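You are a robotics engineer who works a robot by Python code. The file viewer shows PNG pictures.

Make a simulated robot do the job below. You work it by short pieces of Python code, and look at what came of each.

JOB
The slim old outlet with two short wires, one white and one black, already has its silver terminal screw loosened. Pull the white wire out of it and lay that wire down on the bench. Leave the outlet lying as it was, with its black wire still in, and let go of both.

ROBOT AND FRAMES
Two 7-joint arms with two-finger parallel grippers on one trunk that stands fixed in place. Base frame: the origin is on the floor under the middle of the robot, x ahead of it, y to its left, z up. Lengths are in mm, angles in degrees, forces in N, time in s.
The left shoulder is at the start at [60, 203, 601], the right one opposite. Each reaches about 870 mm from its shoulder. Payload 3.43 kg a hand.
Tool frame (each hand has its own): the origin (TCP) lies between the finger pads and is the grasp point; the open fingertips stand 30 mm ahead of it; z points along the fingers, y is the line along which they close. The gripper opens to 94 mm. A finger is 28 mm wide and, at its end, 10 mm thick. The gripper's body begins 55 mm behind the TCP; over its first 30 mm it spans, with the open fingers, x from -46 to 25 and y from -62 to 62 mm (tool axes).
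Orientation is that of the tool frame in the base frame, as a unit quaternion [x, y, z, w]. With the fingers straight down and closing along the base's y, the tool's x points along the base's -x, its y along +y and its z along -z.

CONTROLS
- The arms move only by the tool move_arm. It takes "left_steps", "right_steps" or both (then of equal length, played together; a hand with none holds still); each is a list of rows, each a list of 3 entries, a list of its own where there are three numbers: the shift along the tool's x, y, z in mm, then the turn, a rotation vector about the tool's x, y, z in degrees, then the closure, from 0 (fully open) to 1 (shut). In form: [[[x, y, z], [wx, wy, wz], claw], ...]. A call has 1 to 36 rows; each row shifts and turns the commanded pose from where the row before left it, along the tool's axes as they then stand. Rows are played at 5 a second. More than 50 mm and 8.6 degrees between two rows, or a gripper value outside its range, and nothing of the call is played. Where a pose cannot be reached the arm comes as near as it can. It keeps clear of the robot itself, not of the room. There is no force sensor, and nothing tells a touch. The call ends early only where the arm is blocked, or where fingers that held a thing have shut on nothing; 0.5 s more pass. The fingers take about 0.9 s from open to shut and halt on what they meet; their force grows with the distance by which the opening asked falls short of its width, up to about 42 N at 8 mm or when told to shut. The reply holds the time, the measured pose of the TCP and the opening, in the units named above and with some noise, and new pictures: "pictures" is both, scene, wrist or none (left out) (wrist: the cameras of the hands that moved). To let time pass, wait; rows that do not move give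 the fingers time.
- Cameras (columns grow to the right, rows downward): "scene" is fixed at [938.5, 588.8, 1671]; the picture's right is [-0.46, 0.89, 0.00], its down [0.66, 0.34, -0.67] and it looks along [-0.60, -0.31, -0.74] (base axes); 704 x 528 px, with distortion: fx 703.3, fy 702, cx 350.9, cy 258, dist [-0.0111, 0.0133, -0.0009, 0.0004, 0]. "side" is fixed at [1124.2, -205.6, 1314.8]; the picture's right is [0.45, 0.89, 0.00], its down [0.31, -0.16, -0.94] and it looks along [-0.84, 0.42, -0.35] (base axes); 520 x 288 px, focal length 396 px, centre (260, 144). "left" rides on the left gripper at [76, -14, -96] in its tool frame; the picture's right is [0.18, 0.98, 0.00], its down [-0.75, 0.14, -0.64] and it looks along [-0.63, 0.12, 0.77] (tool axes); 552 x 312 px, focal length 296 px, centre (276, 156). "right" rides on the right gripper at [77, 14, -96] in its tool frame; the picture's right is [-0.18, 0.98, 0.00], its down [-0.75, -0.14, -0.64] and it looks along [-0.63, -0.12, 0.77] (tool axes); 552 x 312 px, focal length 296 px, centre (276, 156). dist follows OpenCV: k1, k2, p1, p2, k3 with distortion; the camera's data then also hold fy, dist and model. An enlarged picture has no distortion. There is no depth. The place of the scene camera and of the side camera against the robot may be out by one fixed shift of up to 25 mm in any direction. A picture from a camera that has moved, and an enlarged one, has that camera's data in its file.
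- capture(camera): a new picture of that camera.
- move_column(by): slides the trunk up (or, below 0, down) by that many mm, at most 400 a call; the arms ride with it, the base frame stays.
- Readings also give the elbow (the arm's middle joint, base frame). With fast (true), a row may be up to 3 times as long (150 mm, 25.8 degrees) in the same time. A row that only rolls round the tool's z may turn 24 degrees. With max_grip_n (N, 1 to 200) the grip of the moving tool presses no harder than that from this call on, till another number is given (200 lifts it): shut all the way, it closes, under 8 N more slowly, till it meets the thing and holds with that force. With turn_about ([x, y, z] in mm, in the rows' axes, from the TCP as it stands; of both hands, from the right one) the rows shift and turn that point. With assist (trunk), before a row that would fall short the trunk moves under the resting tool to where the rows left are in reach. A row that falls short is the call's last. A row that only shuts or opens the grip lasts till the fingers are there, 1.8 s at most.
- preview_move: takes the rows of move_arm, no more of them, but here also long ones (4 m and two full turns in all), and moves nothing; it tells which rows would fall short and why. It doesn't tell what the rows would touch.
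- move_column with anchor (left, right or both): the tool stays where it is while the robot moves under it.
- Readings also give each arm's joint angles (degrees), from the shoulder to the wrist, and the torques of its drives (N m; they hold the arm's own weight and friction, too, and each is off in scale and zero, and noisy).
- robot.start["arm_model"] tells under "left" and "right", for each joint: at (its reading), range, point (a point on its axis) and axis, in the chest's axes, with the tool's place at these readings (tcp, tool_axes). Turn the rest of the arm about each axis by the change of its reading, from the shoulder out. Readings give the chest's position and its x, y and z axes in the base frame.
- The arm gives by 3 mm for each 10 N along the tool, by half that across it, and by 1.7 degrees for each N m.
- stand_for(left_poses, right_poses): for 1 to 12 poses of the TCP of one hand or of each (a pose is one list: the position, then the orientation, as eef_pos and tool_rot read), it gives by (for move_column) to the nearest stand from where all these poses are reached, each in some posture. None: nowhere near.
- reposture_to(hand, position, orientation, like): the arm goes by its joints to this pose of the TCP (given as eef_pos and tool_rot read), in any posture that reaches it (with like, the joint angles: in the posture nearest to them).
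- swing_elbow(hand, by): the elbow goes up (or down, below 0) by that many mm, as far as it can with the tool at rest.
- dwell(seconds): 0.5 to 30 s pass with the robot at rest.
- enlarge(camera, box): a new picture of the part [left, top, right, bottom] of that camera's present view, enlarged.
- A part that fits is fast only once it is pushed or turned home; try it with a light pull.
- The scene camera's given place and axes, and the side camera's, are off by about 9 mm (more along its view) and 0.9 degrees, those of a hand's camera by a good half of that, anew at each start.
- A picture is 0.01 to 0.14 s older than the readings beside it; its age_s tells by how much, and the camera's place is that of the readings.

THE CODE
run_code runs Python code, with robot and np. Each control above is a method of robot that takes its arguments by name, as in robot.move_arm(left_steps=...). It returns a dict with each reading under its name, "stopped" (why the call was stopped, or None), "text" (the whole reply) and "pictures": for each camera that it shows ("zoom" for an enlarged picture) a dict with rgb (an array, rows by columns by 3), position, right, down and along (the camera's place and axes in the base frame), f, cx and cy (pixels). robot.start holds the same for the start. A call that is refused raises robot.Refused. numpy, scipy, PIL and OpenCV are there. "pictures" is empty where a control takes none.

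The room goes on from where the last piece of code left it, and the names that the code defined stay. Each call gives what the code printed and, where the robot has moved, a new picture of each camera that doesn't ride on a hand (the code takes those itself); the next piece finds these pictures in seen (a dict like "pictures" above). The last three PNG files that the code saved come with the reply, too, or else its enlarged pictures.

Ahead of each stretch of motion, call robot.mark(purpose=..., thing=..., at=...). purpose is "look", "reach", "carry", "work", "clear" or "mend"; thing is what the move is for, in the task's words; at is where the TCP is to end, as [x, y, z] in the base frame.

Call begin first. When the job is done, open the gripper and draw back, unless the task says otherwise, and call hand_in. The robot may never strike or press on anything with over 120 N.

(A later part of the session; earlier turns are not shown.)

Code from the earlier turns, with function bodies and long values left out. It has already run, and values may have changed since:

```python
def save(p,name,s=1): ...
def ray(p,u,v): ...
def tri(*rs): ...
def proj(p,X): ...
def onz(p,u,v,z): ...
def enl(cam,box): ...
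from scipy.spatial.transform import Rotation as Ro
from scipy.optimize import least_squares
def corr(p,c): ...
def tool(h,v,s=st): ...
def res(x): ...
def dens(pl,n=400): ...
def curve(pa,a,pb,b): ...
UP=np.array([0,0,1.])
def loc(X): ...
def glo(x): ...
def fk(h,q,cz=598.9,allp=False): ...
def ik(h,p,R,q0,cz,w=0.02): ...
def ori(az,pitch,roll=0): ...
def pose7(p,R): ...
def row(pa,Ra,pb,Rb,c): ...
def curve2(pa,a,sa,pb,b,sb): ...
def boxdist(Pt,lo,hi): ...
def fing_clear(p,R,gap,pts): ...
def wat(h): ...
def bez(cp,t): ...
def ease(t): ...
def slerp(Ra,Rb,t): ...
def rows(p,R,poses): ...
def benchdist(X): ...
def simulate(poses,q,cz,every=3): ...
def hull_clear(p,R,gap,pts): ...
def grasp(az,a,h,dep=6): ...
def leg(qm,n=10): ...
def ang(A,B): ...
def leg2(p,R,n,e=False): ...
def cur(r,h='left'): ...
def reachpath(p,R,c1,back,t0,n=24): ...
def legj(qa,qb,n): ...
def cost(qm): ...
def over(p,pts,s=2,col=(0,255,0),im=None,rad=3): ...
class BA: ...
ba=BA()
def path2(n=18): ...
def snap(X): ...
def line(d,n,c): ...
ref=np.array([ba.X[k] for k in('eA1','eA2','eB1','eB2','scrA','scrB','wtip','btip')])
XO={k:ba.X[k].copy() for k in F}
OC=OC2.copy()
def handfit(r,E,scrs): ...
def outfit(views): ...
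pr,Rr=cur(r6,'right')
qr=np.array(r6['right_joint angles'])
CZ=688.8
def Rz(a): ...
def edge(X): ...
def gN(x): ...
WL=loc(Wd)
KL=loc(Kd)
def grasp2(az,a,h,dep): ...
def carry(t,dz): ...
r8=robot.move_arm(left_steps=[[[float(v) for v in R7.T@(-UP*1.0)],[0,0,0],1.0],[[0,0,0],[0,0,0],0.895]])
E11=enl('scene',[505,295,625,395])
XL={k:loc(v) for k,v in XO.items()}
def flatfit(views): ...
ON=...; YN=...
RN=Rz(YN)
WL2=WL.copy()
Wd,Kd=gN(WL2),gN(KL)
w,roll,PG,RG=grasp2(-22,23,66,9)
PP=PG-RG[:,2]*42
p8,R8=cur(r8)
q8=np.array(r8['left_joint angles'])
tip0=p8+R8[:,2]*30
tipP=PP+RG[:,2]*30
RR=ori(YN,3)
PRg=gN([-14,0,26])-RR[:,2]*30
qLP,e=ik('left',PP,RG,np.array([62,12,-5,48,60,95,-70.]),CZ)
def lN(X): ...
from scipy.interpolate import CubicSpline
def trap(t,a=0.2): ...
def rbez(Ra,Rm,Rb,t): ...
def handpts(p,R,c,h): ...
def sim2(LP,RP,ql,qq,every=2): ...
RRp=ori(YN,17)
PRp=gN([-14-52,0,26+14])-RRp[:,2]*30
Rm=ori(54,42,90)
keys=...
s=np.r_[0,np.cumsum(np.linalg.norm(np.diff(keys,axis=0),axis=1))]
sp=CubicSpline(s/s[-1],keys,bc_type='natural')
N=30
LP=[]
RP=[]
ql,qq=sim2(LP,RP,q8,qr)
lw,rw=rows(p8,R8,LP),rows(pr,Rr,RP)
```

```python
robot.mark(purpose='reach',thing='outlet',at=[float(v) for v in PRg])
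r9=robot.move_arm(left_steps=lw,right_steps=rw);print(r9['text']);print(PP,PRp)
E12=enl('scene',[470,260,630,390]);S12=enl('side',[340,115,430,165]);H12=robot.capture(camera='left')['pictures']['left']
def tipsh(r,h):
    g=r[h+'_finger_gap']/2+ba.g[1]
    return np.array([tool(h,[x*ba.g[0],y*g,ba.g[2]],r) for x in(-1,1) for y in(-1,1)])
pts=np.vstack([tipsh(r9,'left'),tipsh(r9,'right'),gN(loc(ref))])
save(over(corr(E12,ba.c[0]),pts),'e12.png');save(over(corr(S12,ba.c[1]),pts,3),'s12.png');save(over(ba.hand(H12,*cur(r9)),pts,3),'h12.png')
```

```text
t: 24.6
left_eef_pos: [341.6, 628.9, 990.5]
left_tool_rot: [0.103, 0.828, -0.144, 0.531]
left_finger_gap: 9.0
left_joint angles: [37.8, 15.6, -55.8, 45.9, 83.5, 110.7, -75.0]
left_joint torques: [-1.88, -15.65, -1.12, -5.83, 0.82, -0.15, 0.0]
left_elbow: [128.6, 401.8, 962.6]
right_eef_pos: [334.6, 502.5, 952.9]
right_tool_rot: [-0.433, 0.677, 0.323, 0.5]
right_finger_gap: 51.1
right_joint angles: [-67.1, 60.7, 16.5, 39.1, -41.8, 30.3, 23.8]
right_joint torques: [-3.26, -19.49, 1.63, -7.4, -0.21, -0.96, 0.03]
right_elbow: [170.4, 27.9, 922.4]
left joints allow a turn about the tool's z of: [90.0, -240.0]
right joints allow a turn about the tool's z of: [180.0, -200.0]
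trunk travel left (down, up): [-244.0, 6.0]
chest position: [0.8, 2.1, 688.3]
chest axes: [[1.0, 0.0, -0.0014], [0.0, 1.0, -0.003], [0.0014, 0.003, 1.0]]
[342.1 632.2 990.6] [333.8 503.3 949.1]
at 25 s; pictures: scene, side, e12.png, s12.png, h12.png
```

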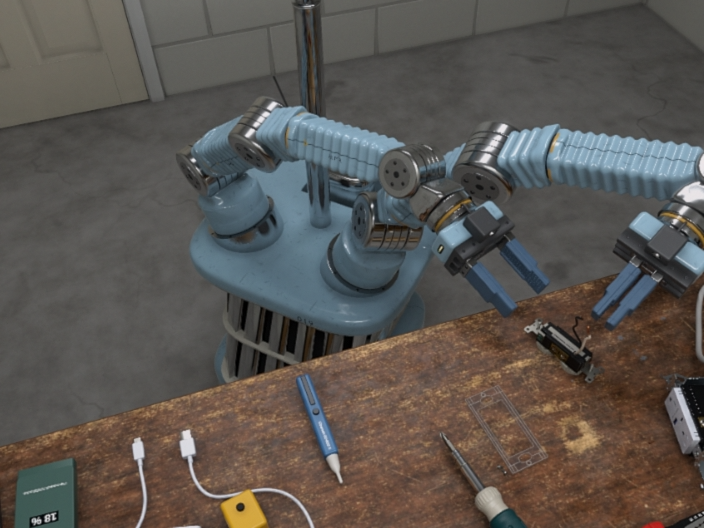

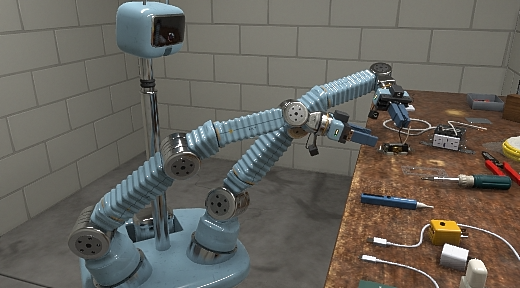

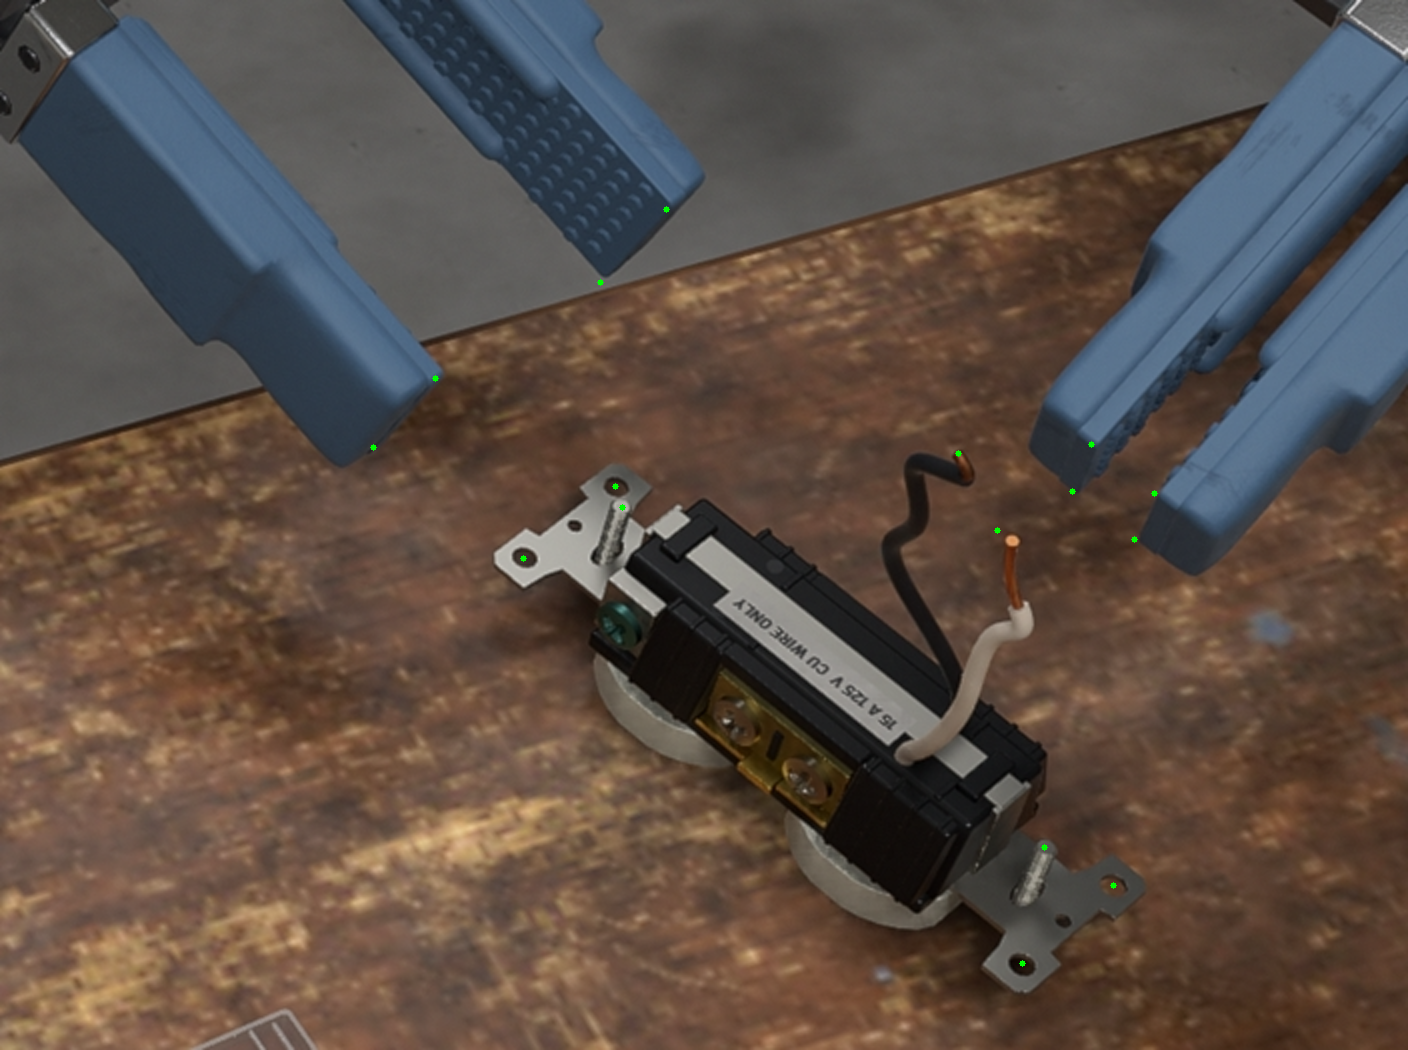

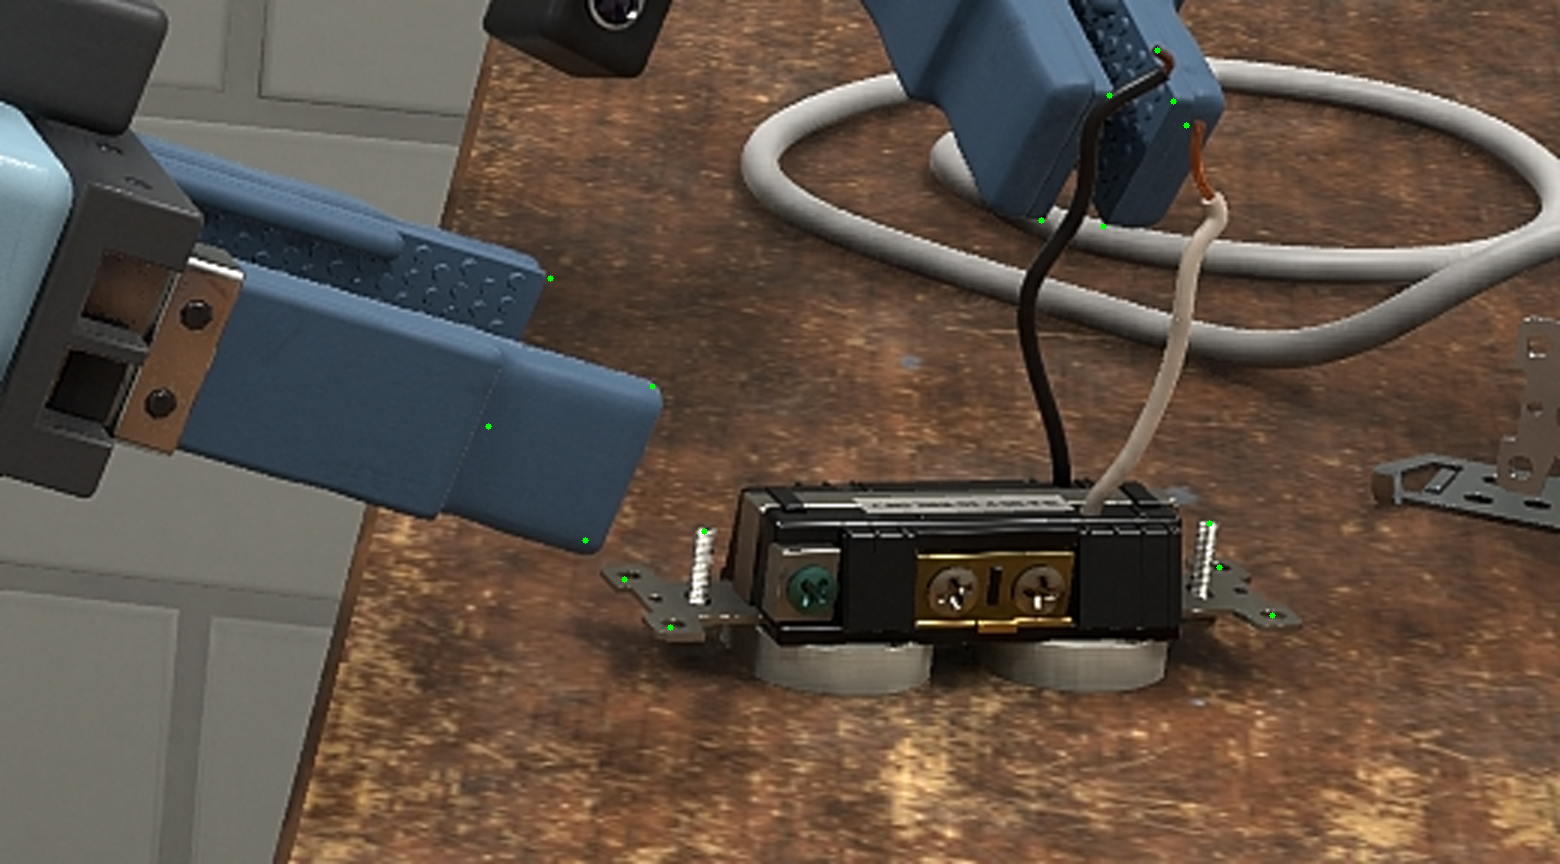

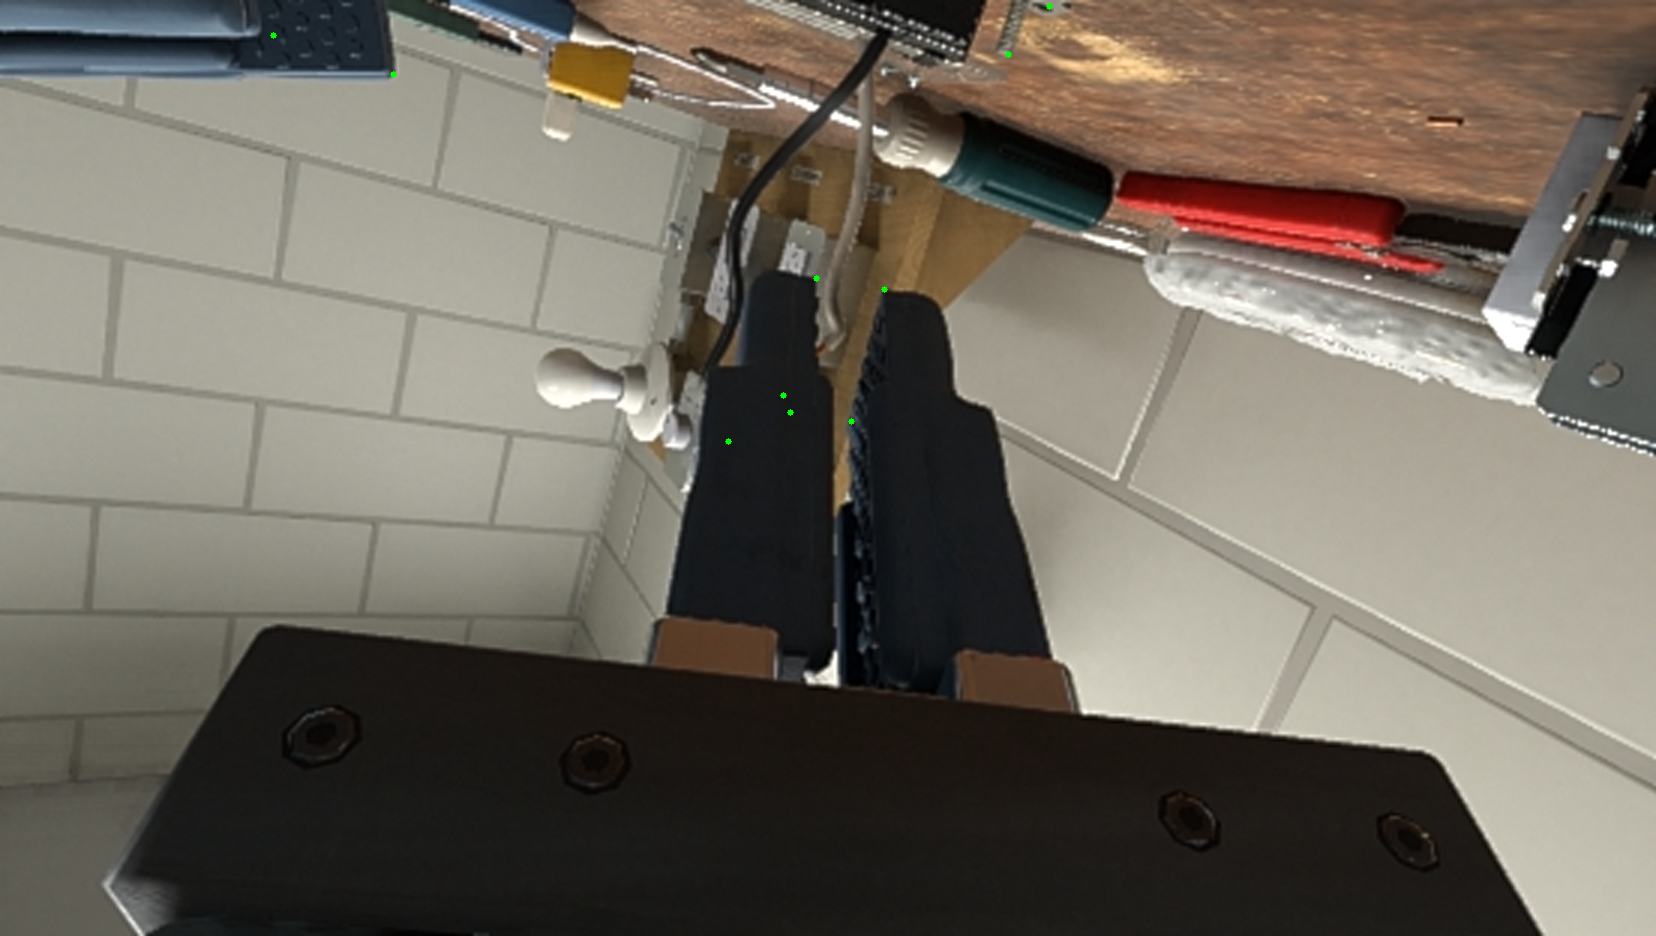

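```python
def posefit(r,h,views,sig=(3,0.3)):
    p,R=cur(r,h);g=r[h+'_finger_gap']/2+ba.g[1]
    def f(x):
        Rr_=Ro.from_rotvec(np.radians(x[3:])).as_matrix()@R
        return np.r_[np.concatenate([(proj(c,p+x[:3]+Rr_@[k[0]*ba.g[0],k[1]*g,ba.g[2]])*s-uv)/2 for c,s,o in views for k,uv in o.items()]),x[:3]/sig[0],x[3:]/sig[1]]
    x=least_squares(f,np.zeros(6)).x;print(h,'true - reading',x);return p+x[:3],Ro.from_rotvec(np.radians(x[3:])).as_matrix()@R
prt,Rrt=posefit(r9,'right',[(corr(E12,ba.c[0]),2,{(1,1):(605,277),(-1,1):(671,204),(-1,-1):(441,373)}),(corr(S12,ba.c[1]),3,{(-1,1):(545,271)})])
print(lN(prt+Rrt[:,2]*30))
RR=ori(YN,4);tg=gN([-13,0,26]);PRg=tg-RR[:,2]*30;t0_=prt+Rrt[:,2]*30
RP=[]
for i in range(1,11):
    t=ease(i/10);R=slerp(Rrt,RR,t);RP.append((t0_+(tg-t0_)*t-R[:,2]*30,R,0.45))
qq=np.array(r9['right_joint angles'])
for p,R,c in RP:
    qq,e=ik('right',p,R,qq,CZ);print(qq,round(e,1),round(benchdist(handpts(p,R,c,'right')),1))
rw=rows(prt,Rrt,RP);pv=robot.preview_move(right_steps=rw)['text'];print(pv)
if pv.startswith('every'):
    robot.mark(purpose='reach',thing='outlet',at=[float(v) for v in PRg])
    r10=robot.move_arm(right_steps=rw);print(r10['text']);print(PRg)
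    E13=enl('scene',[470,260,630,390]);S13=enl('side',[340,115,430,165])
    pts=np.vstack([tipsh(r10,'left'),tipsh(r10,'right'),gN(loc(ref))])
    save(over(corr(E13,ba.c[0]),pts),'e13.png');save(over(corr(S13,ba.c[1]),pts,3),'s13.png')
```

```text
right true - reading [-1.1  0.4  0.3  0.1  0.   0.1]
[-66.5  -0.   44.2]
[-67.1  62.   16.7  37.6 -41.7  30.1  23.4] 0.0 30.4
[-67.2  62.5  16.1  37.6 -42.2  28.6  24.1] 0.0 28.9
[-67.4  63.3  15.2  37.4 -42.8  26.4  25.2] 0.0 26.8
[-67.6  64.3  14.   37.  -43.6  23.8  26.6] 0.0 24.3
[-67.9  65.7  12.6  36.2 -44.3  21.2  28.1] 0.0 21.5
[-68.3  67.3  11.1  35.  -45.   18.7  29.6] 0.0 18.8
[-68.6  68.9   9.8  33.4 -45.6  16.6  30.9] 0.0 15.4
[-68.9  70.5   8.8  31.7 -45.9  15.   31.8] 0.0 11.2
[-69.   71.7   8.2  30.3 -46.2  14.1  32.3] 0.0 8.3
[-69.1  72.2   8.1  29.7 -46.2  13.8  32.5] 0.0 7.3
every row is in reach
t: 26.9
left_eef_pos: [341.7, 629.1, 990.4]
left_tool_rot: [0.103, 0.828, -0.144, 0.531]
left_finger_gap: 9.0
left_joint angles: [37.8, 15.6, -55.8, 45.9, 83.5, 110.6, -75.0]
left_joint torques: [-2.3, -16.16, -1.25, -5.48, 0.79, -0.19, -0.05]
left_elbow: [128.6, 401.8, 962.6]
right_eef_pos: [355.1, 551.7, 928.3]
right_tool_rot: [-0.401, 0.613, 0.369, 0.572]
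right_finger_gap: 51.1
right_joint angles: [-69.3, 70.9, 7.4, 31.4, -46.3, 13.4, 32.8]
right_joint torques: [-3.05, -21.8, 0.74, -7.78, -0.14, -1.09, 0.06]
right_elbow: [176.2, 67.8, 873.8]
right joints allow a turn about the tool's z of: [190.0, -220.0]
trunk travel left (down, up): [-244.0, 6.0]
chest position: [0.8, 2.2, 688.3]
chest axes: [[1.0, 0.0, -0.0015], [0.0, 1.0, -0.0033], [0.0015, 0.0033, 1.0]]
[354.9 550.5 928.4]
at 27 s; pictures: scene, side, e13.png, s13.png
```

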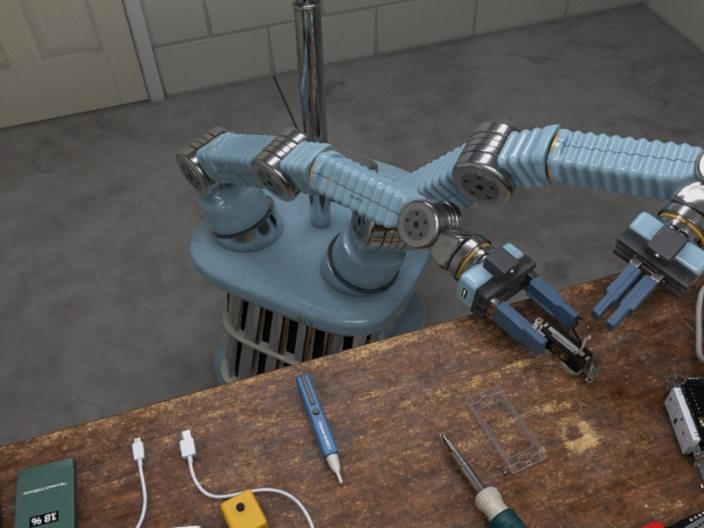

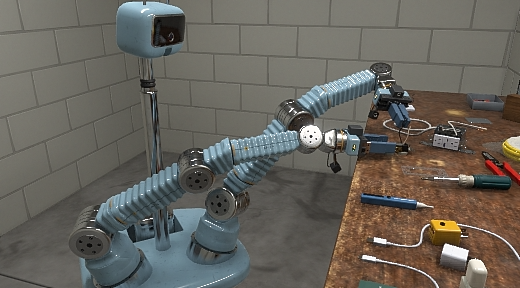

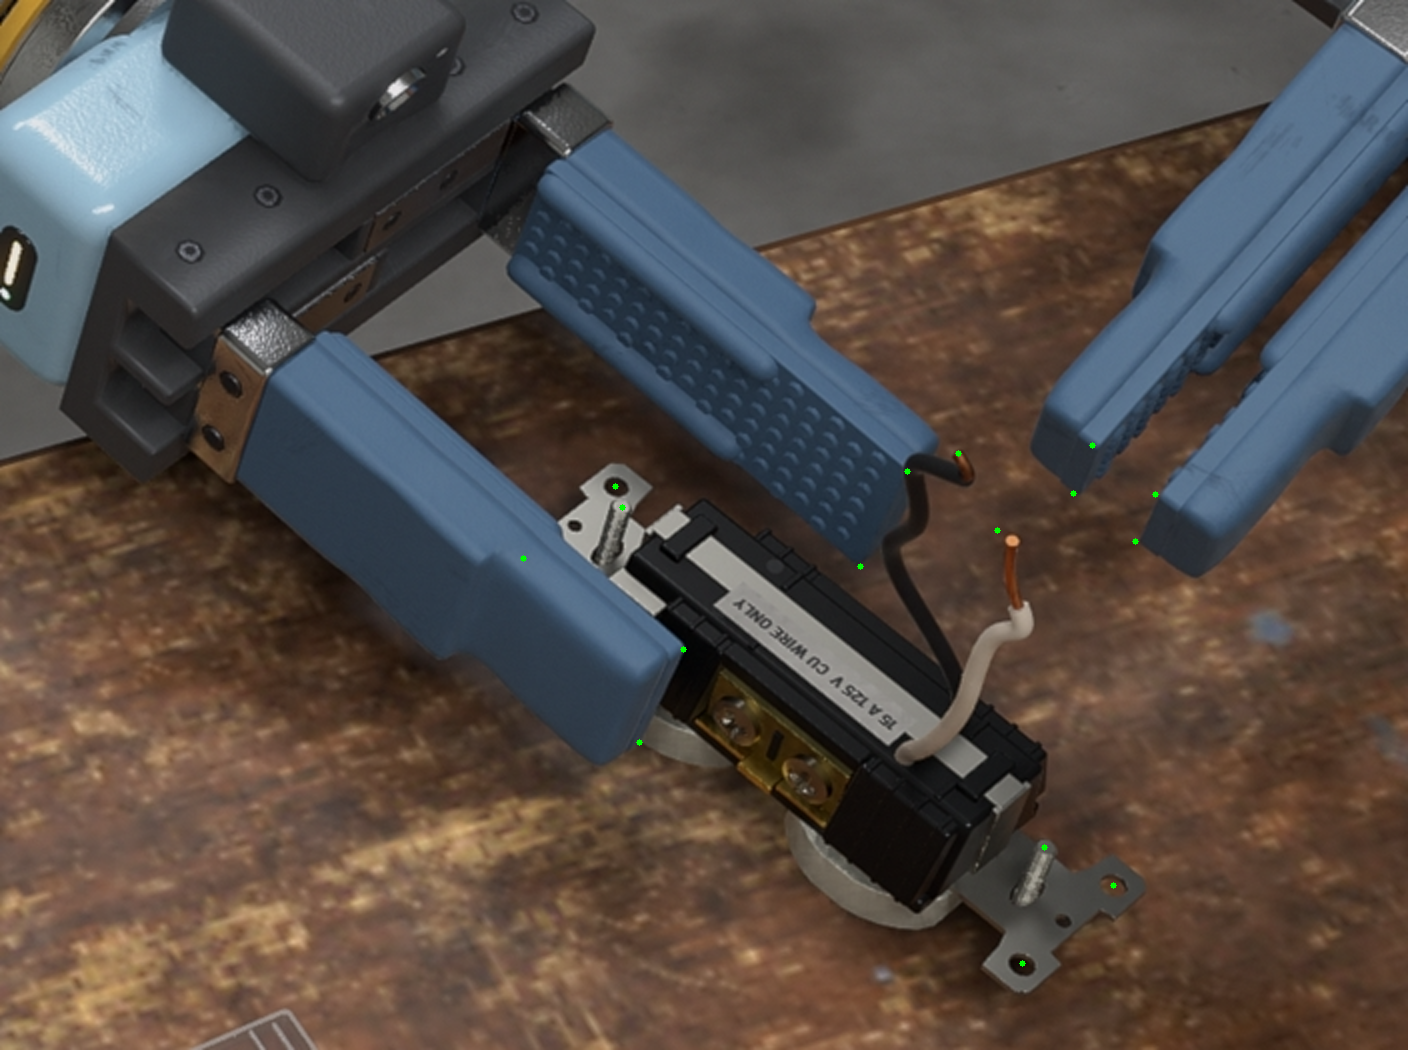

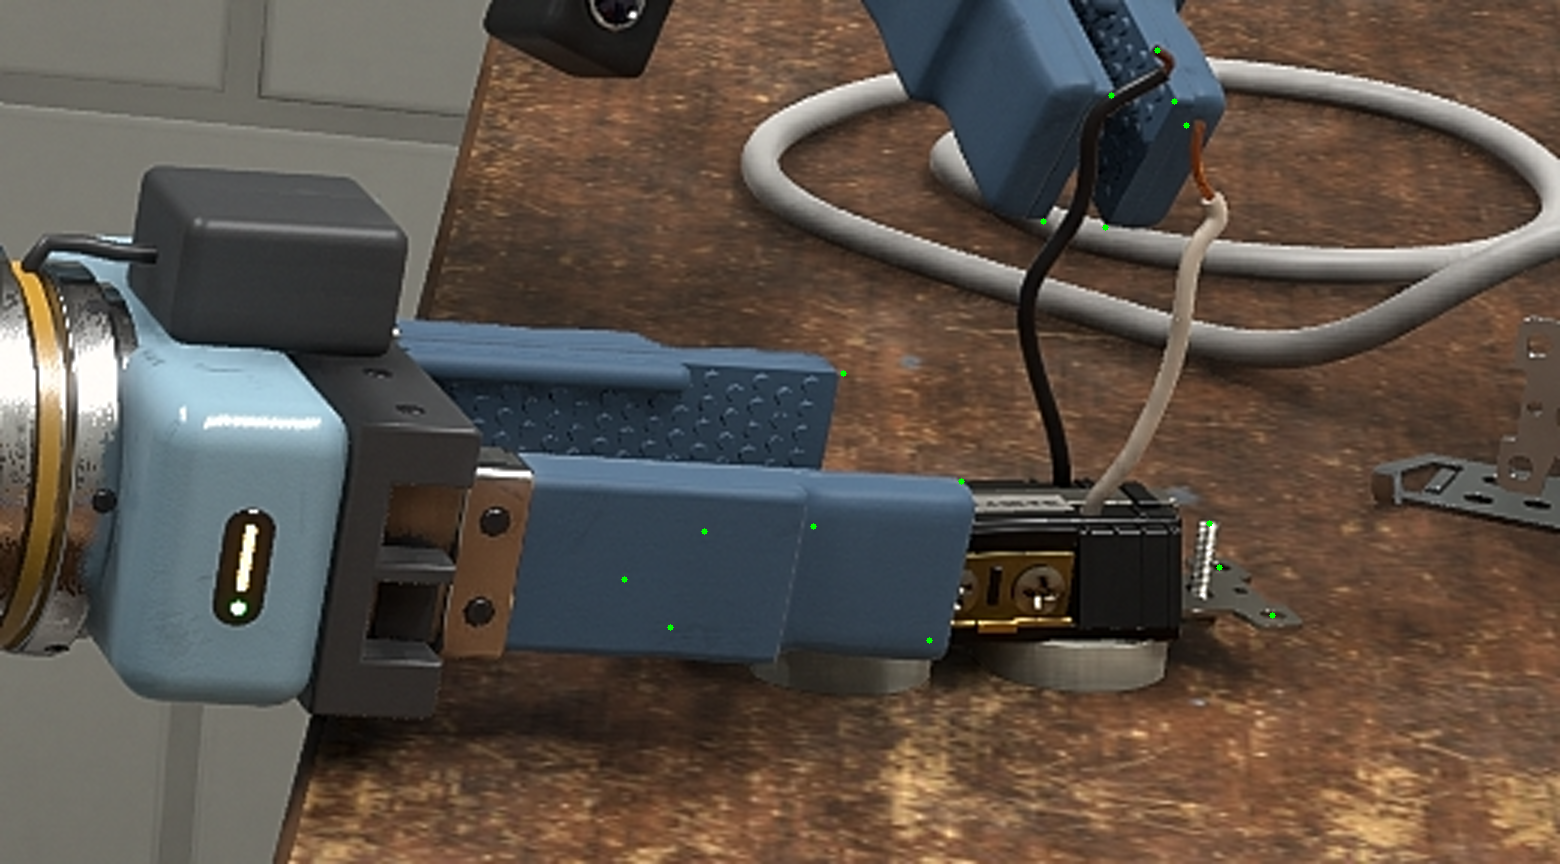

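```python
r11=robot.move_arm(right_steps=[[[0,0,0],[0,0,0],1.0]],max_grip_n=38);print(r11['text'])
E14=enl('scene',[470,260,630,390]);S14=enl('side',[340,115,430,165]);H14=enl('left',[210,0,350,150])
pts=np.vstack([gN(loc(ref))])
save(over(corr(E14,ba.c[0]),pts),'e14.png');save(over(corr(S14,ba.c[1]),pts,3),'s14.png');save(H14,'h14.png',3)
```

```text
t: 27.5
left_eef_pos: [341.7, 629.1, 990.4]
left_tool_rot: [0.103, 0.828, -0.144, 0.531]
left_finger_gap: 9.0
left_joint angles: [37.8, 15.6, -55.8, 45.9, 83.5, 110.7, -75.0]
left_joint torques: [-2.59, -16.09, -1.1, -5.68, 0.77, -0.22, -0.04]
left_elbow: [128.6, 401.8, 962.6]
right_eef_pos: [355.2, 551.6, 928.3]
right_tool_rot: [-0.402, 0.613, 0.369, 0.571]
right_finger_gap: 31.9
right_joint angles: [-69.2, 70.9, 7.8, 31.2, -46.2, 13.7, 32.3]
right_joint torques: [-2.91, -21.85, 1.33, -8.39, -0.07, -1.09, -0.02]
right_elbow: [176.2, 67.8, 873.8]
right joints allow a turn about the tool's z of: [190.0, -220.0]
trunk travel left (down, up): [-244.0, 6.0]
chest position: [0.8, 2.2, 688.2]
chest axes: [[1.0, 0.0, -0.0015], [0.0, 1.0, -0.0032], [0.0015, 0.0032, 1.0]]
at 28 s; pictures: scene, side, e14.png, s14.png, h14.png
```

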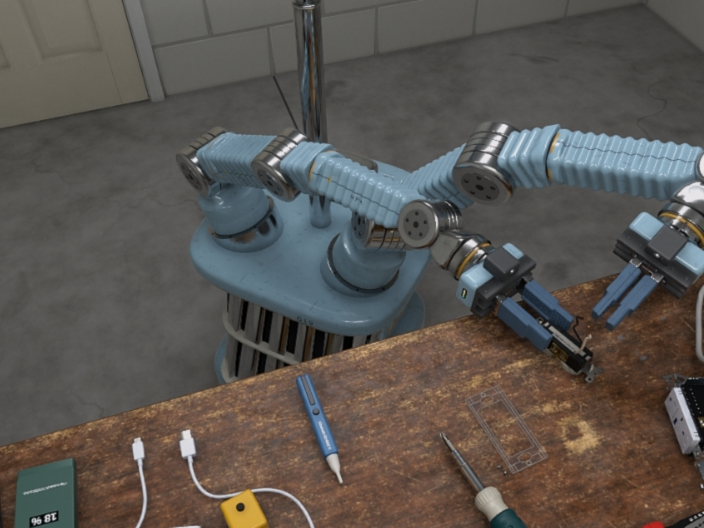

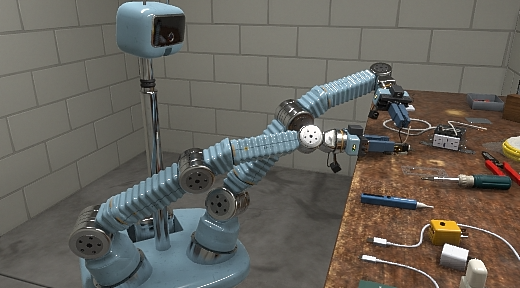

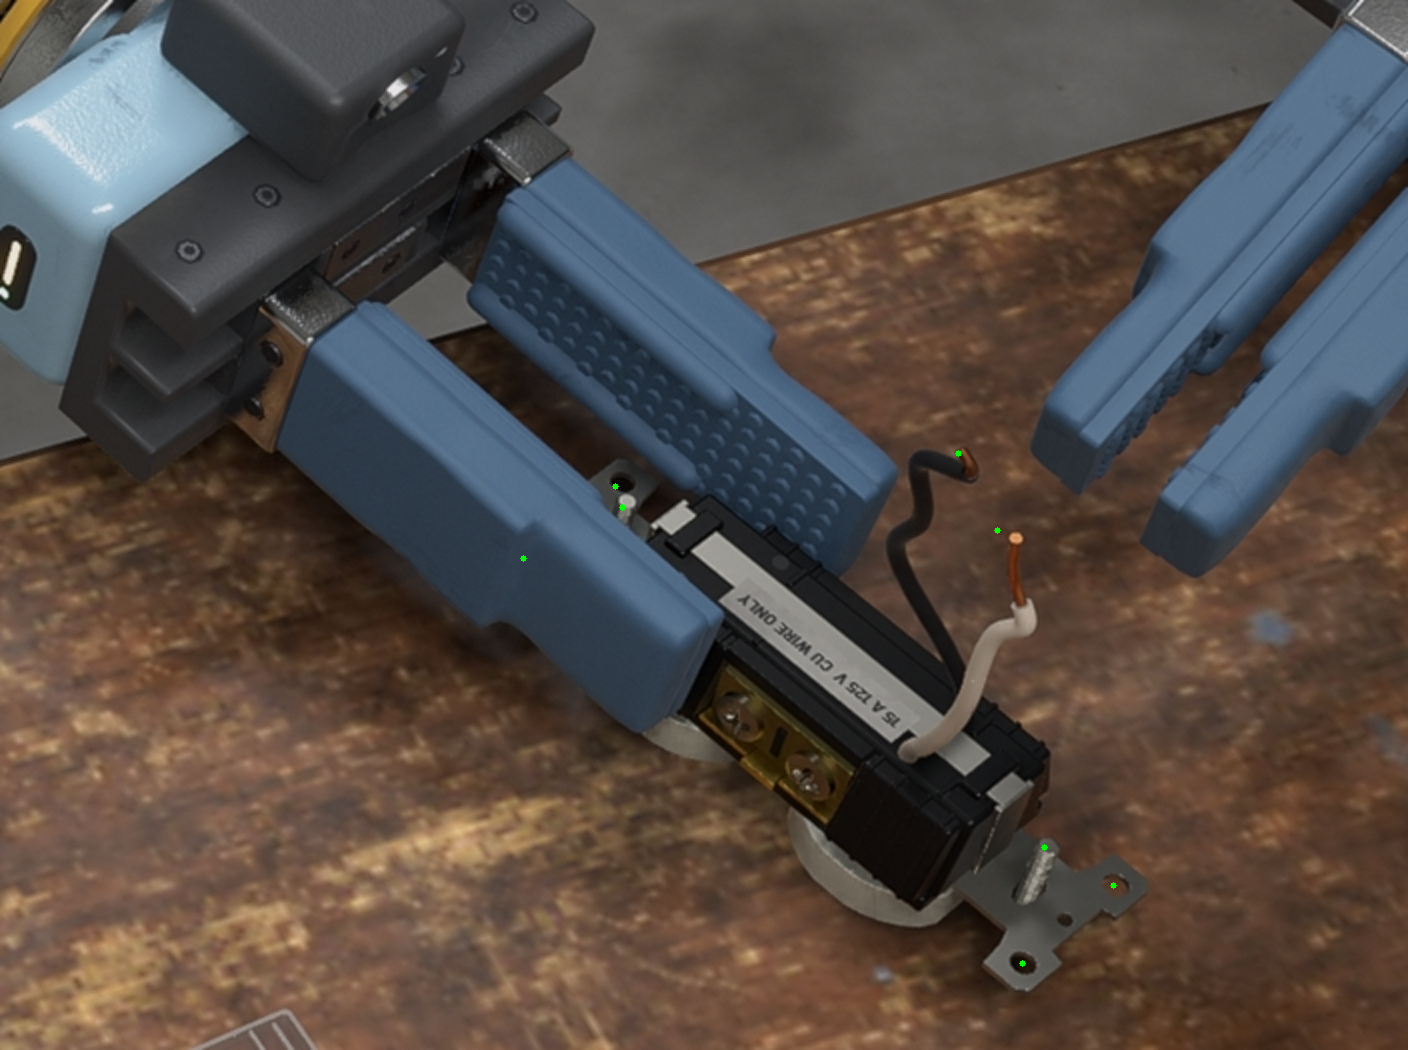

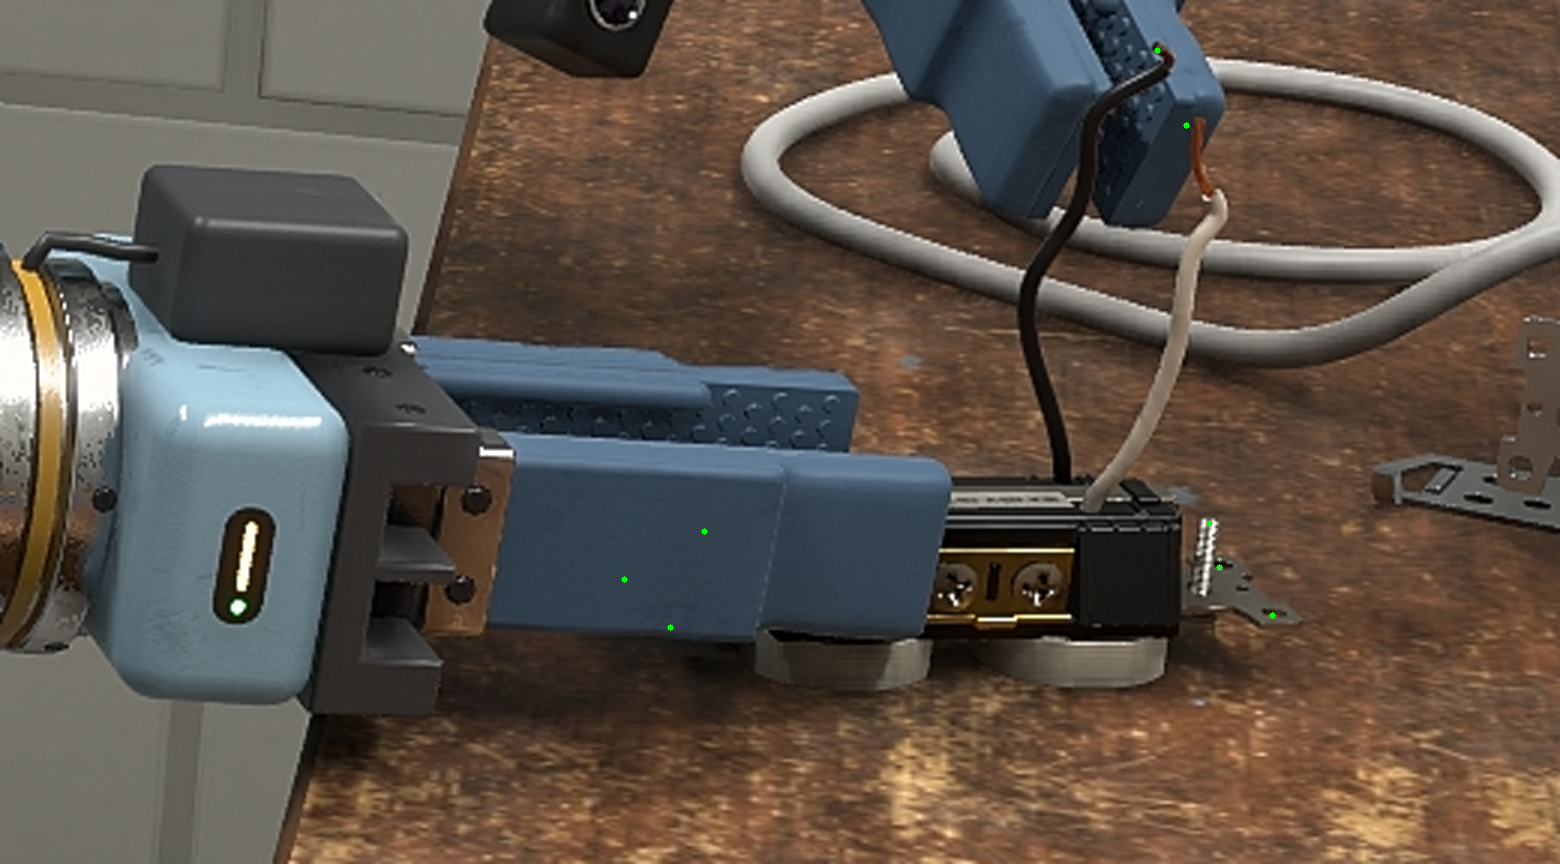

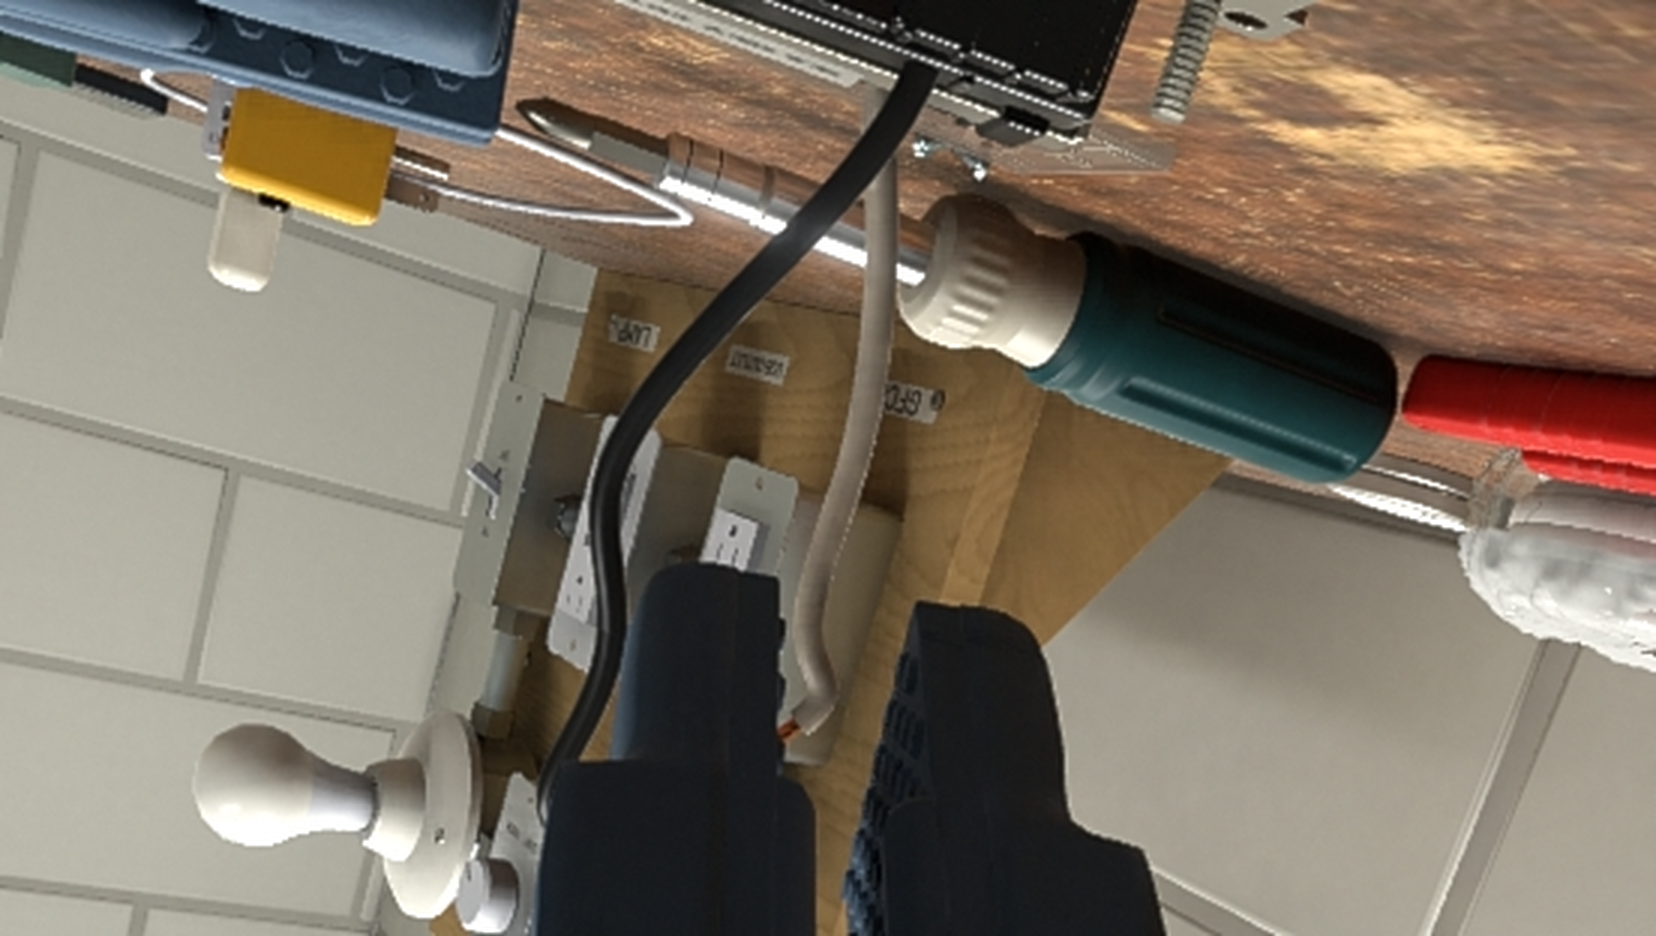

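```python
ce,cs_=corr(E14,ba.c[0]),corr(S14,ba.c[1])
ON,YN=flatfit([(ce,2,dict(eA2=(621,483),scrA=(626,501),scrB=(1046,846),eB1=(1023,963),eB2=(1116,884),btip=(961,451))),(cs_,3,dict(btip=(1159,46),scrB=(1209,521)))]);RN=Rz(YN)
pL,RL=cur(r11);gL=4.5+ba.g[1]
wcH=dens([(875,92),(878,190),(880,260),(877,330),(866,410),(848,480),(826,540),(811,600),(808,640),(818,675),(821,700),(802,718),(780,738)],2000)
wcS=dens([(1092,507),(1100,488),(1122,462),(1145,425),(1163,383),(1177,338),(1184,295),(1191,258),(1203,235),(1217,217),(1212,193),(1199,165),(1197,140),(1199,120)],2000)
kcH=dens([(920,65),(903,112),(865,162),(815,218),(760,272),(700,335),(655,395),(620,450),(603,510),(608,570),(610,630),(598,695),(565,760)],2000)
def wmodel(x,L): return gN(XL['went']+x[:3]+Ro.from_rotvec(np.radians(x[3:6])).apply(np.array(L)-XL['went']))
def cd(c,s,pl,X): return np.array([np.linalg.norm(pl-q,axis=1).min() for q in proj(c,X)*s])
def f(x):
    p=pL+x[6:9];R=Ro.from_rotvec(np.radians(x[9:12])).as_matrix()@RL;ch=ba.hand(H14,p,R);r=[]
    for c,s,o in((ce,2,{(-1,-1):(1098,445),(1,-1):(1080,492),(-1,1):(1161,494),(1,1):(1142,540)}),(cs_,3,{(1,-1):(1045,216),(-1,-1):(1114,92),(1,1):(1105,222),(-1,1):(1176,98)})):
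        for k,uv in o.items(): r+=list((proj(c,p+R@[k[0]*ba.g[0],k[1]*gL,ba.g[2]])*s-uv)/3)
    for c,s,o in((ce,2,dict(wtip=(1015,538),wins=(1022,604),went=(908,751))),(cs_,3,dict(wtip=(1199,120),wins=(1212,193),went=(1092,507))),(ch,3,dict(wins=(802,718)))):
        for k,uv in o.items(): r+=list((proj(c,wmodel(x,XL[k]))*s-uv)/2)
    Xw=wmodel(x,WL[50:140:10]);r+=list(cd(ch,3,wcH,Xw)/3)+list(cd(cs_,3,wcS,Xw)/3)+list(cd(ch,3,kcH,gN(KL[10:120:15]))/5)
    r+=list((proj(ch,gN(XL['scrB']))*3-(1168,115))/4)
    return np.r_[r,x[:3]/1,x[3:6]/4,x[6:9]/3,x[9:12]/0.4]
o=least_squares(f,np.r_[0,0,0,0,2,0,0,1,0,0,0,0.],diff_step=None,x_scale=1.0);xw=o.x;print(np.round(xw,2).tolist(),np.sqrt(np.mean(o.fun**2)))
pt=pL+xw[6:9];Rt=Ro.from_rotvec(np.radians(xw[9:12])).as_matrix()@RL
Wd,Kd=wmodel(xw,WL),gN(KL)
for h in(62,64,66,67):
    w,roll,PG,RG=grasp2(-22,23,h,9.5);print(h,round(w,2),roll,(PG-pt)@Rt,np.degrees(Ro.from_matrix(Rt.T@RG).as_rotvec()),[round(min(fing_clear(PG-RG[:,2]*s,RG,9,c) for s in range(40))-1.6,1) for c in(Kd,Wd)],[round(fing_clear(PG+UP*s,RG,4,Kd)-1.6,1) for s in(0,10,15,18,21,24)])
w,roll,PG,RG=grasp2(-22,23,66,9.5)
print(((Wd-PG)@RG)[60::8])
save(over(ba.hand(H14,pt,Rt),np.vstack([Wd[::8],Kd[::8]]),3),'h14.png')
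```

```text
outlet [371.8, 590.2, 65.49] rms px 1.5
[-0.58, 0.1, 0.36, -1.23, 2.98, -7.83, -0.59, 0.78, 0.15, -0.14, 0.32, 0.35] 0.9072075922250189
62 1.81 -7.75 [ 3.2  1.7 43.8] [ 0.  -0.4  0.6] [np.float64(1.5), np.float64(1.7)] [np.float64(3.1), np.float64(4.7), np.float64(4.0), np.float64(3.7), np.float64(3.2), np.float64(0.8)]
64 2.23 -9.25 [ 1.3  1.7 43. ] [ 0.  -0.4 -0.9] [np.float64(2.3), np.float64(1.8)] [np.float64(3.9), np.float64(4.7), np.float64(4.0), np.float64(3.5), np.float64(1.8), np.float64(-0.4)]
66 2.23 -9.25 [-0.5  1.7 42.3] [ 0.  -0.4 -0.9] [np.float64(3.0), np.float64(1.7)] [np.float64(4.6), np.float64(4.7), np.float64(4.0), np.float64(2.8), np.float64(0.5), np.float64(-0.5)]
67 2.23 -9.25 [-1.4  1.7 41.9] [ 0.  -0.4 -0.9] [np.float64(3.4), np.float64(1.0)] [np.float64(4.9), np.float64(4.7), np.float64(4.0), np.float64(2.1), np.float64(0.0), np.float64(-0.5)]
[[ 18.7   0.9  26.7]
 [ 15.9   1.   26. ]
 [ 13.1   1.1  25.2]
 [ 10.3   1.   24.5]
 [  7.5   0.8  23.5]
 [  4.8   0.4  22.5]
 [  2.2  -0.1  21.4]
 [ -0.5  -0.6  20.3]
 [ -3.   -1.   19.1]
 [ -5.7  -1.1  17.8]
 [ -8.1  -0.2  16.6]
 [-10.6   0.9  15.7]
 [-13.2   0.5  14.8]
 [-15.1  -1.4  13.7]
 [-16.9  -3.3  12.4]
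 [-19.1  -4.7  11.2]
 [-21.5  -5.9  10.1]
 [-24.2  -6.7   9.3]]
at 28 s; pictures: h14.png
```

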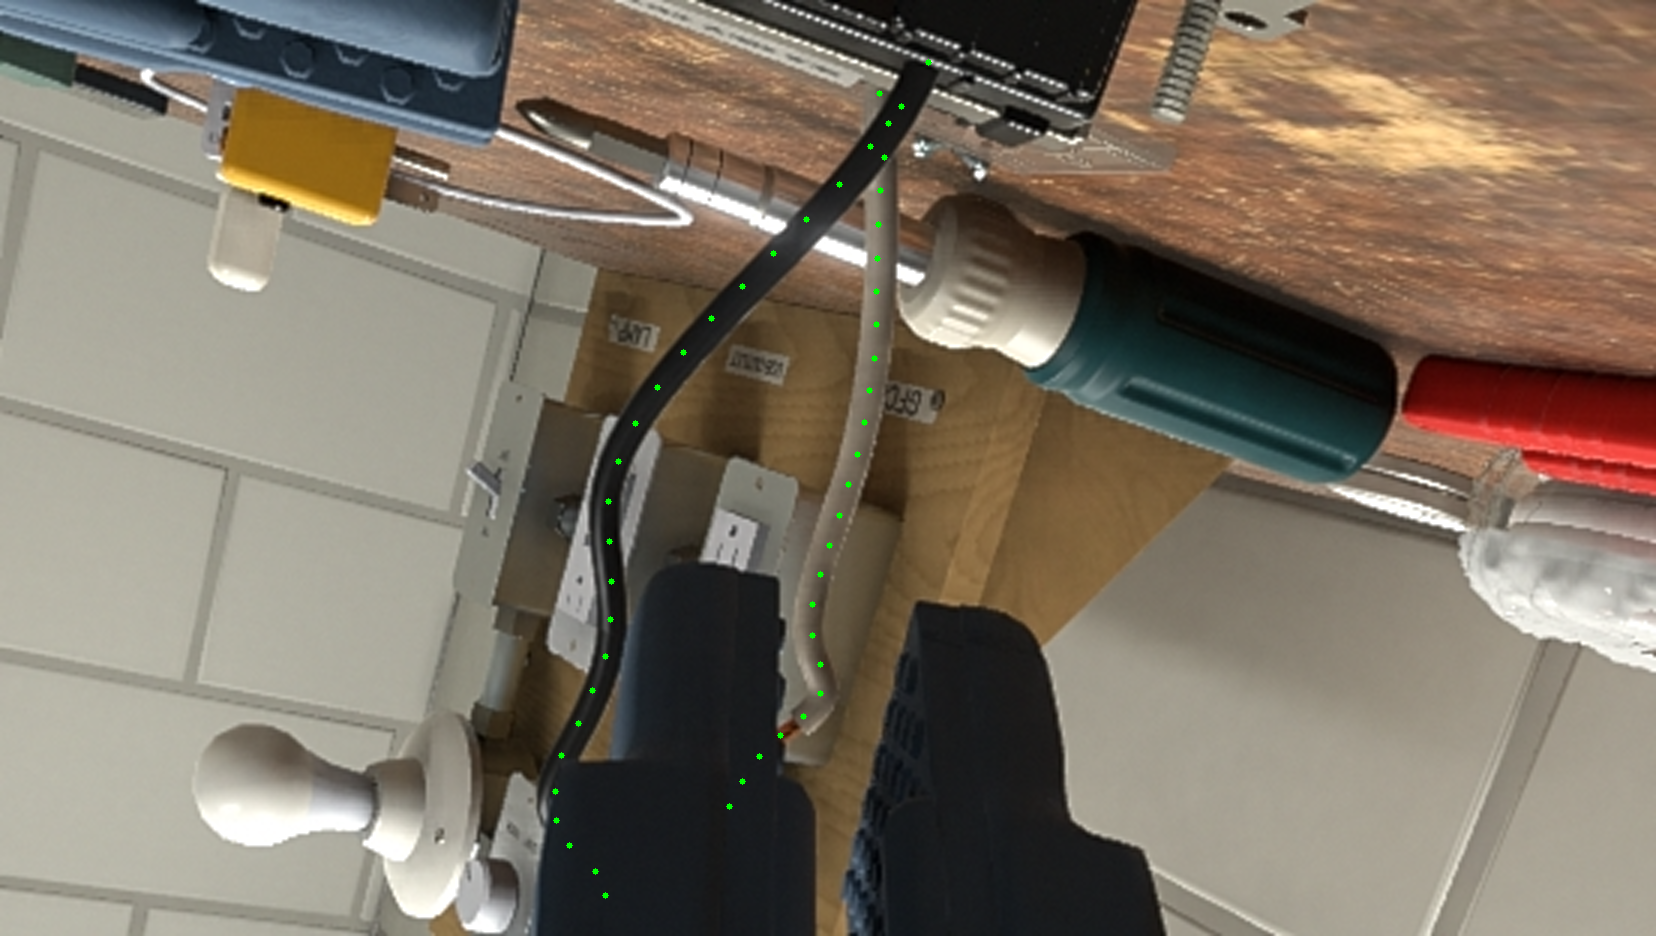

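```python
w,roll,PG,RG=grasp2(-22,23,64.5,9.5)
robot.mark(purpose='reach',thing='white wire',at=[float(v) for v in PG])
Pm=PG-RG[:,2]*21
LP=[(pt+(Pm-pt)*ease(i/4),slerp(Rt,RG,ease(i/4)),0.895) for i in range(1,5)]
r12=robot.move_arm(left_steps=rows(pt,Rt,LP));print(r12['left_eef_pos'],Pm,r12['left_joint angles'],r12['left_finger_gap'],r12['right_finger_gap'],r12['right_eef_pos'],r12['stopped'])
E15=enl('scene',[520,280,640,370]);S15=enl('side',[370,115,430,160]);H15=enl('left',[210,0,350,150])
def tipsP(p,R,g): return np.array([p+R@[x*ba.g[0],y*(g/2+ba.g[1]),ba.g[2]] for x in(-1,1) for y in(-1,1)])
pts=np.vstack([tipsP(Pm,RG,9),Wd[::16],Kd[::16]])
save(over(corr(E15,ba.c[0]),pts),'e15.png');save(over(corr(S15,ba.c[1]),pts,3),'s15.png');save(over(ba.hand(H15,Pm,RG),pts,3),'h15.png')
```

```text
[361.0, 624.1, 980.0] [359.8 624.  980.7] [32.1, 14.2, -55.8, 50.8, 79.6, 106.2, -76.3] 9.0 31.9 [355.2, 551.6, 928.3] None
at 29 s; pictures: scene, side, e15.png, s15.png, h15.png
```

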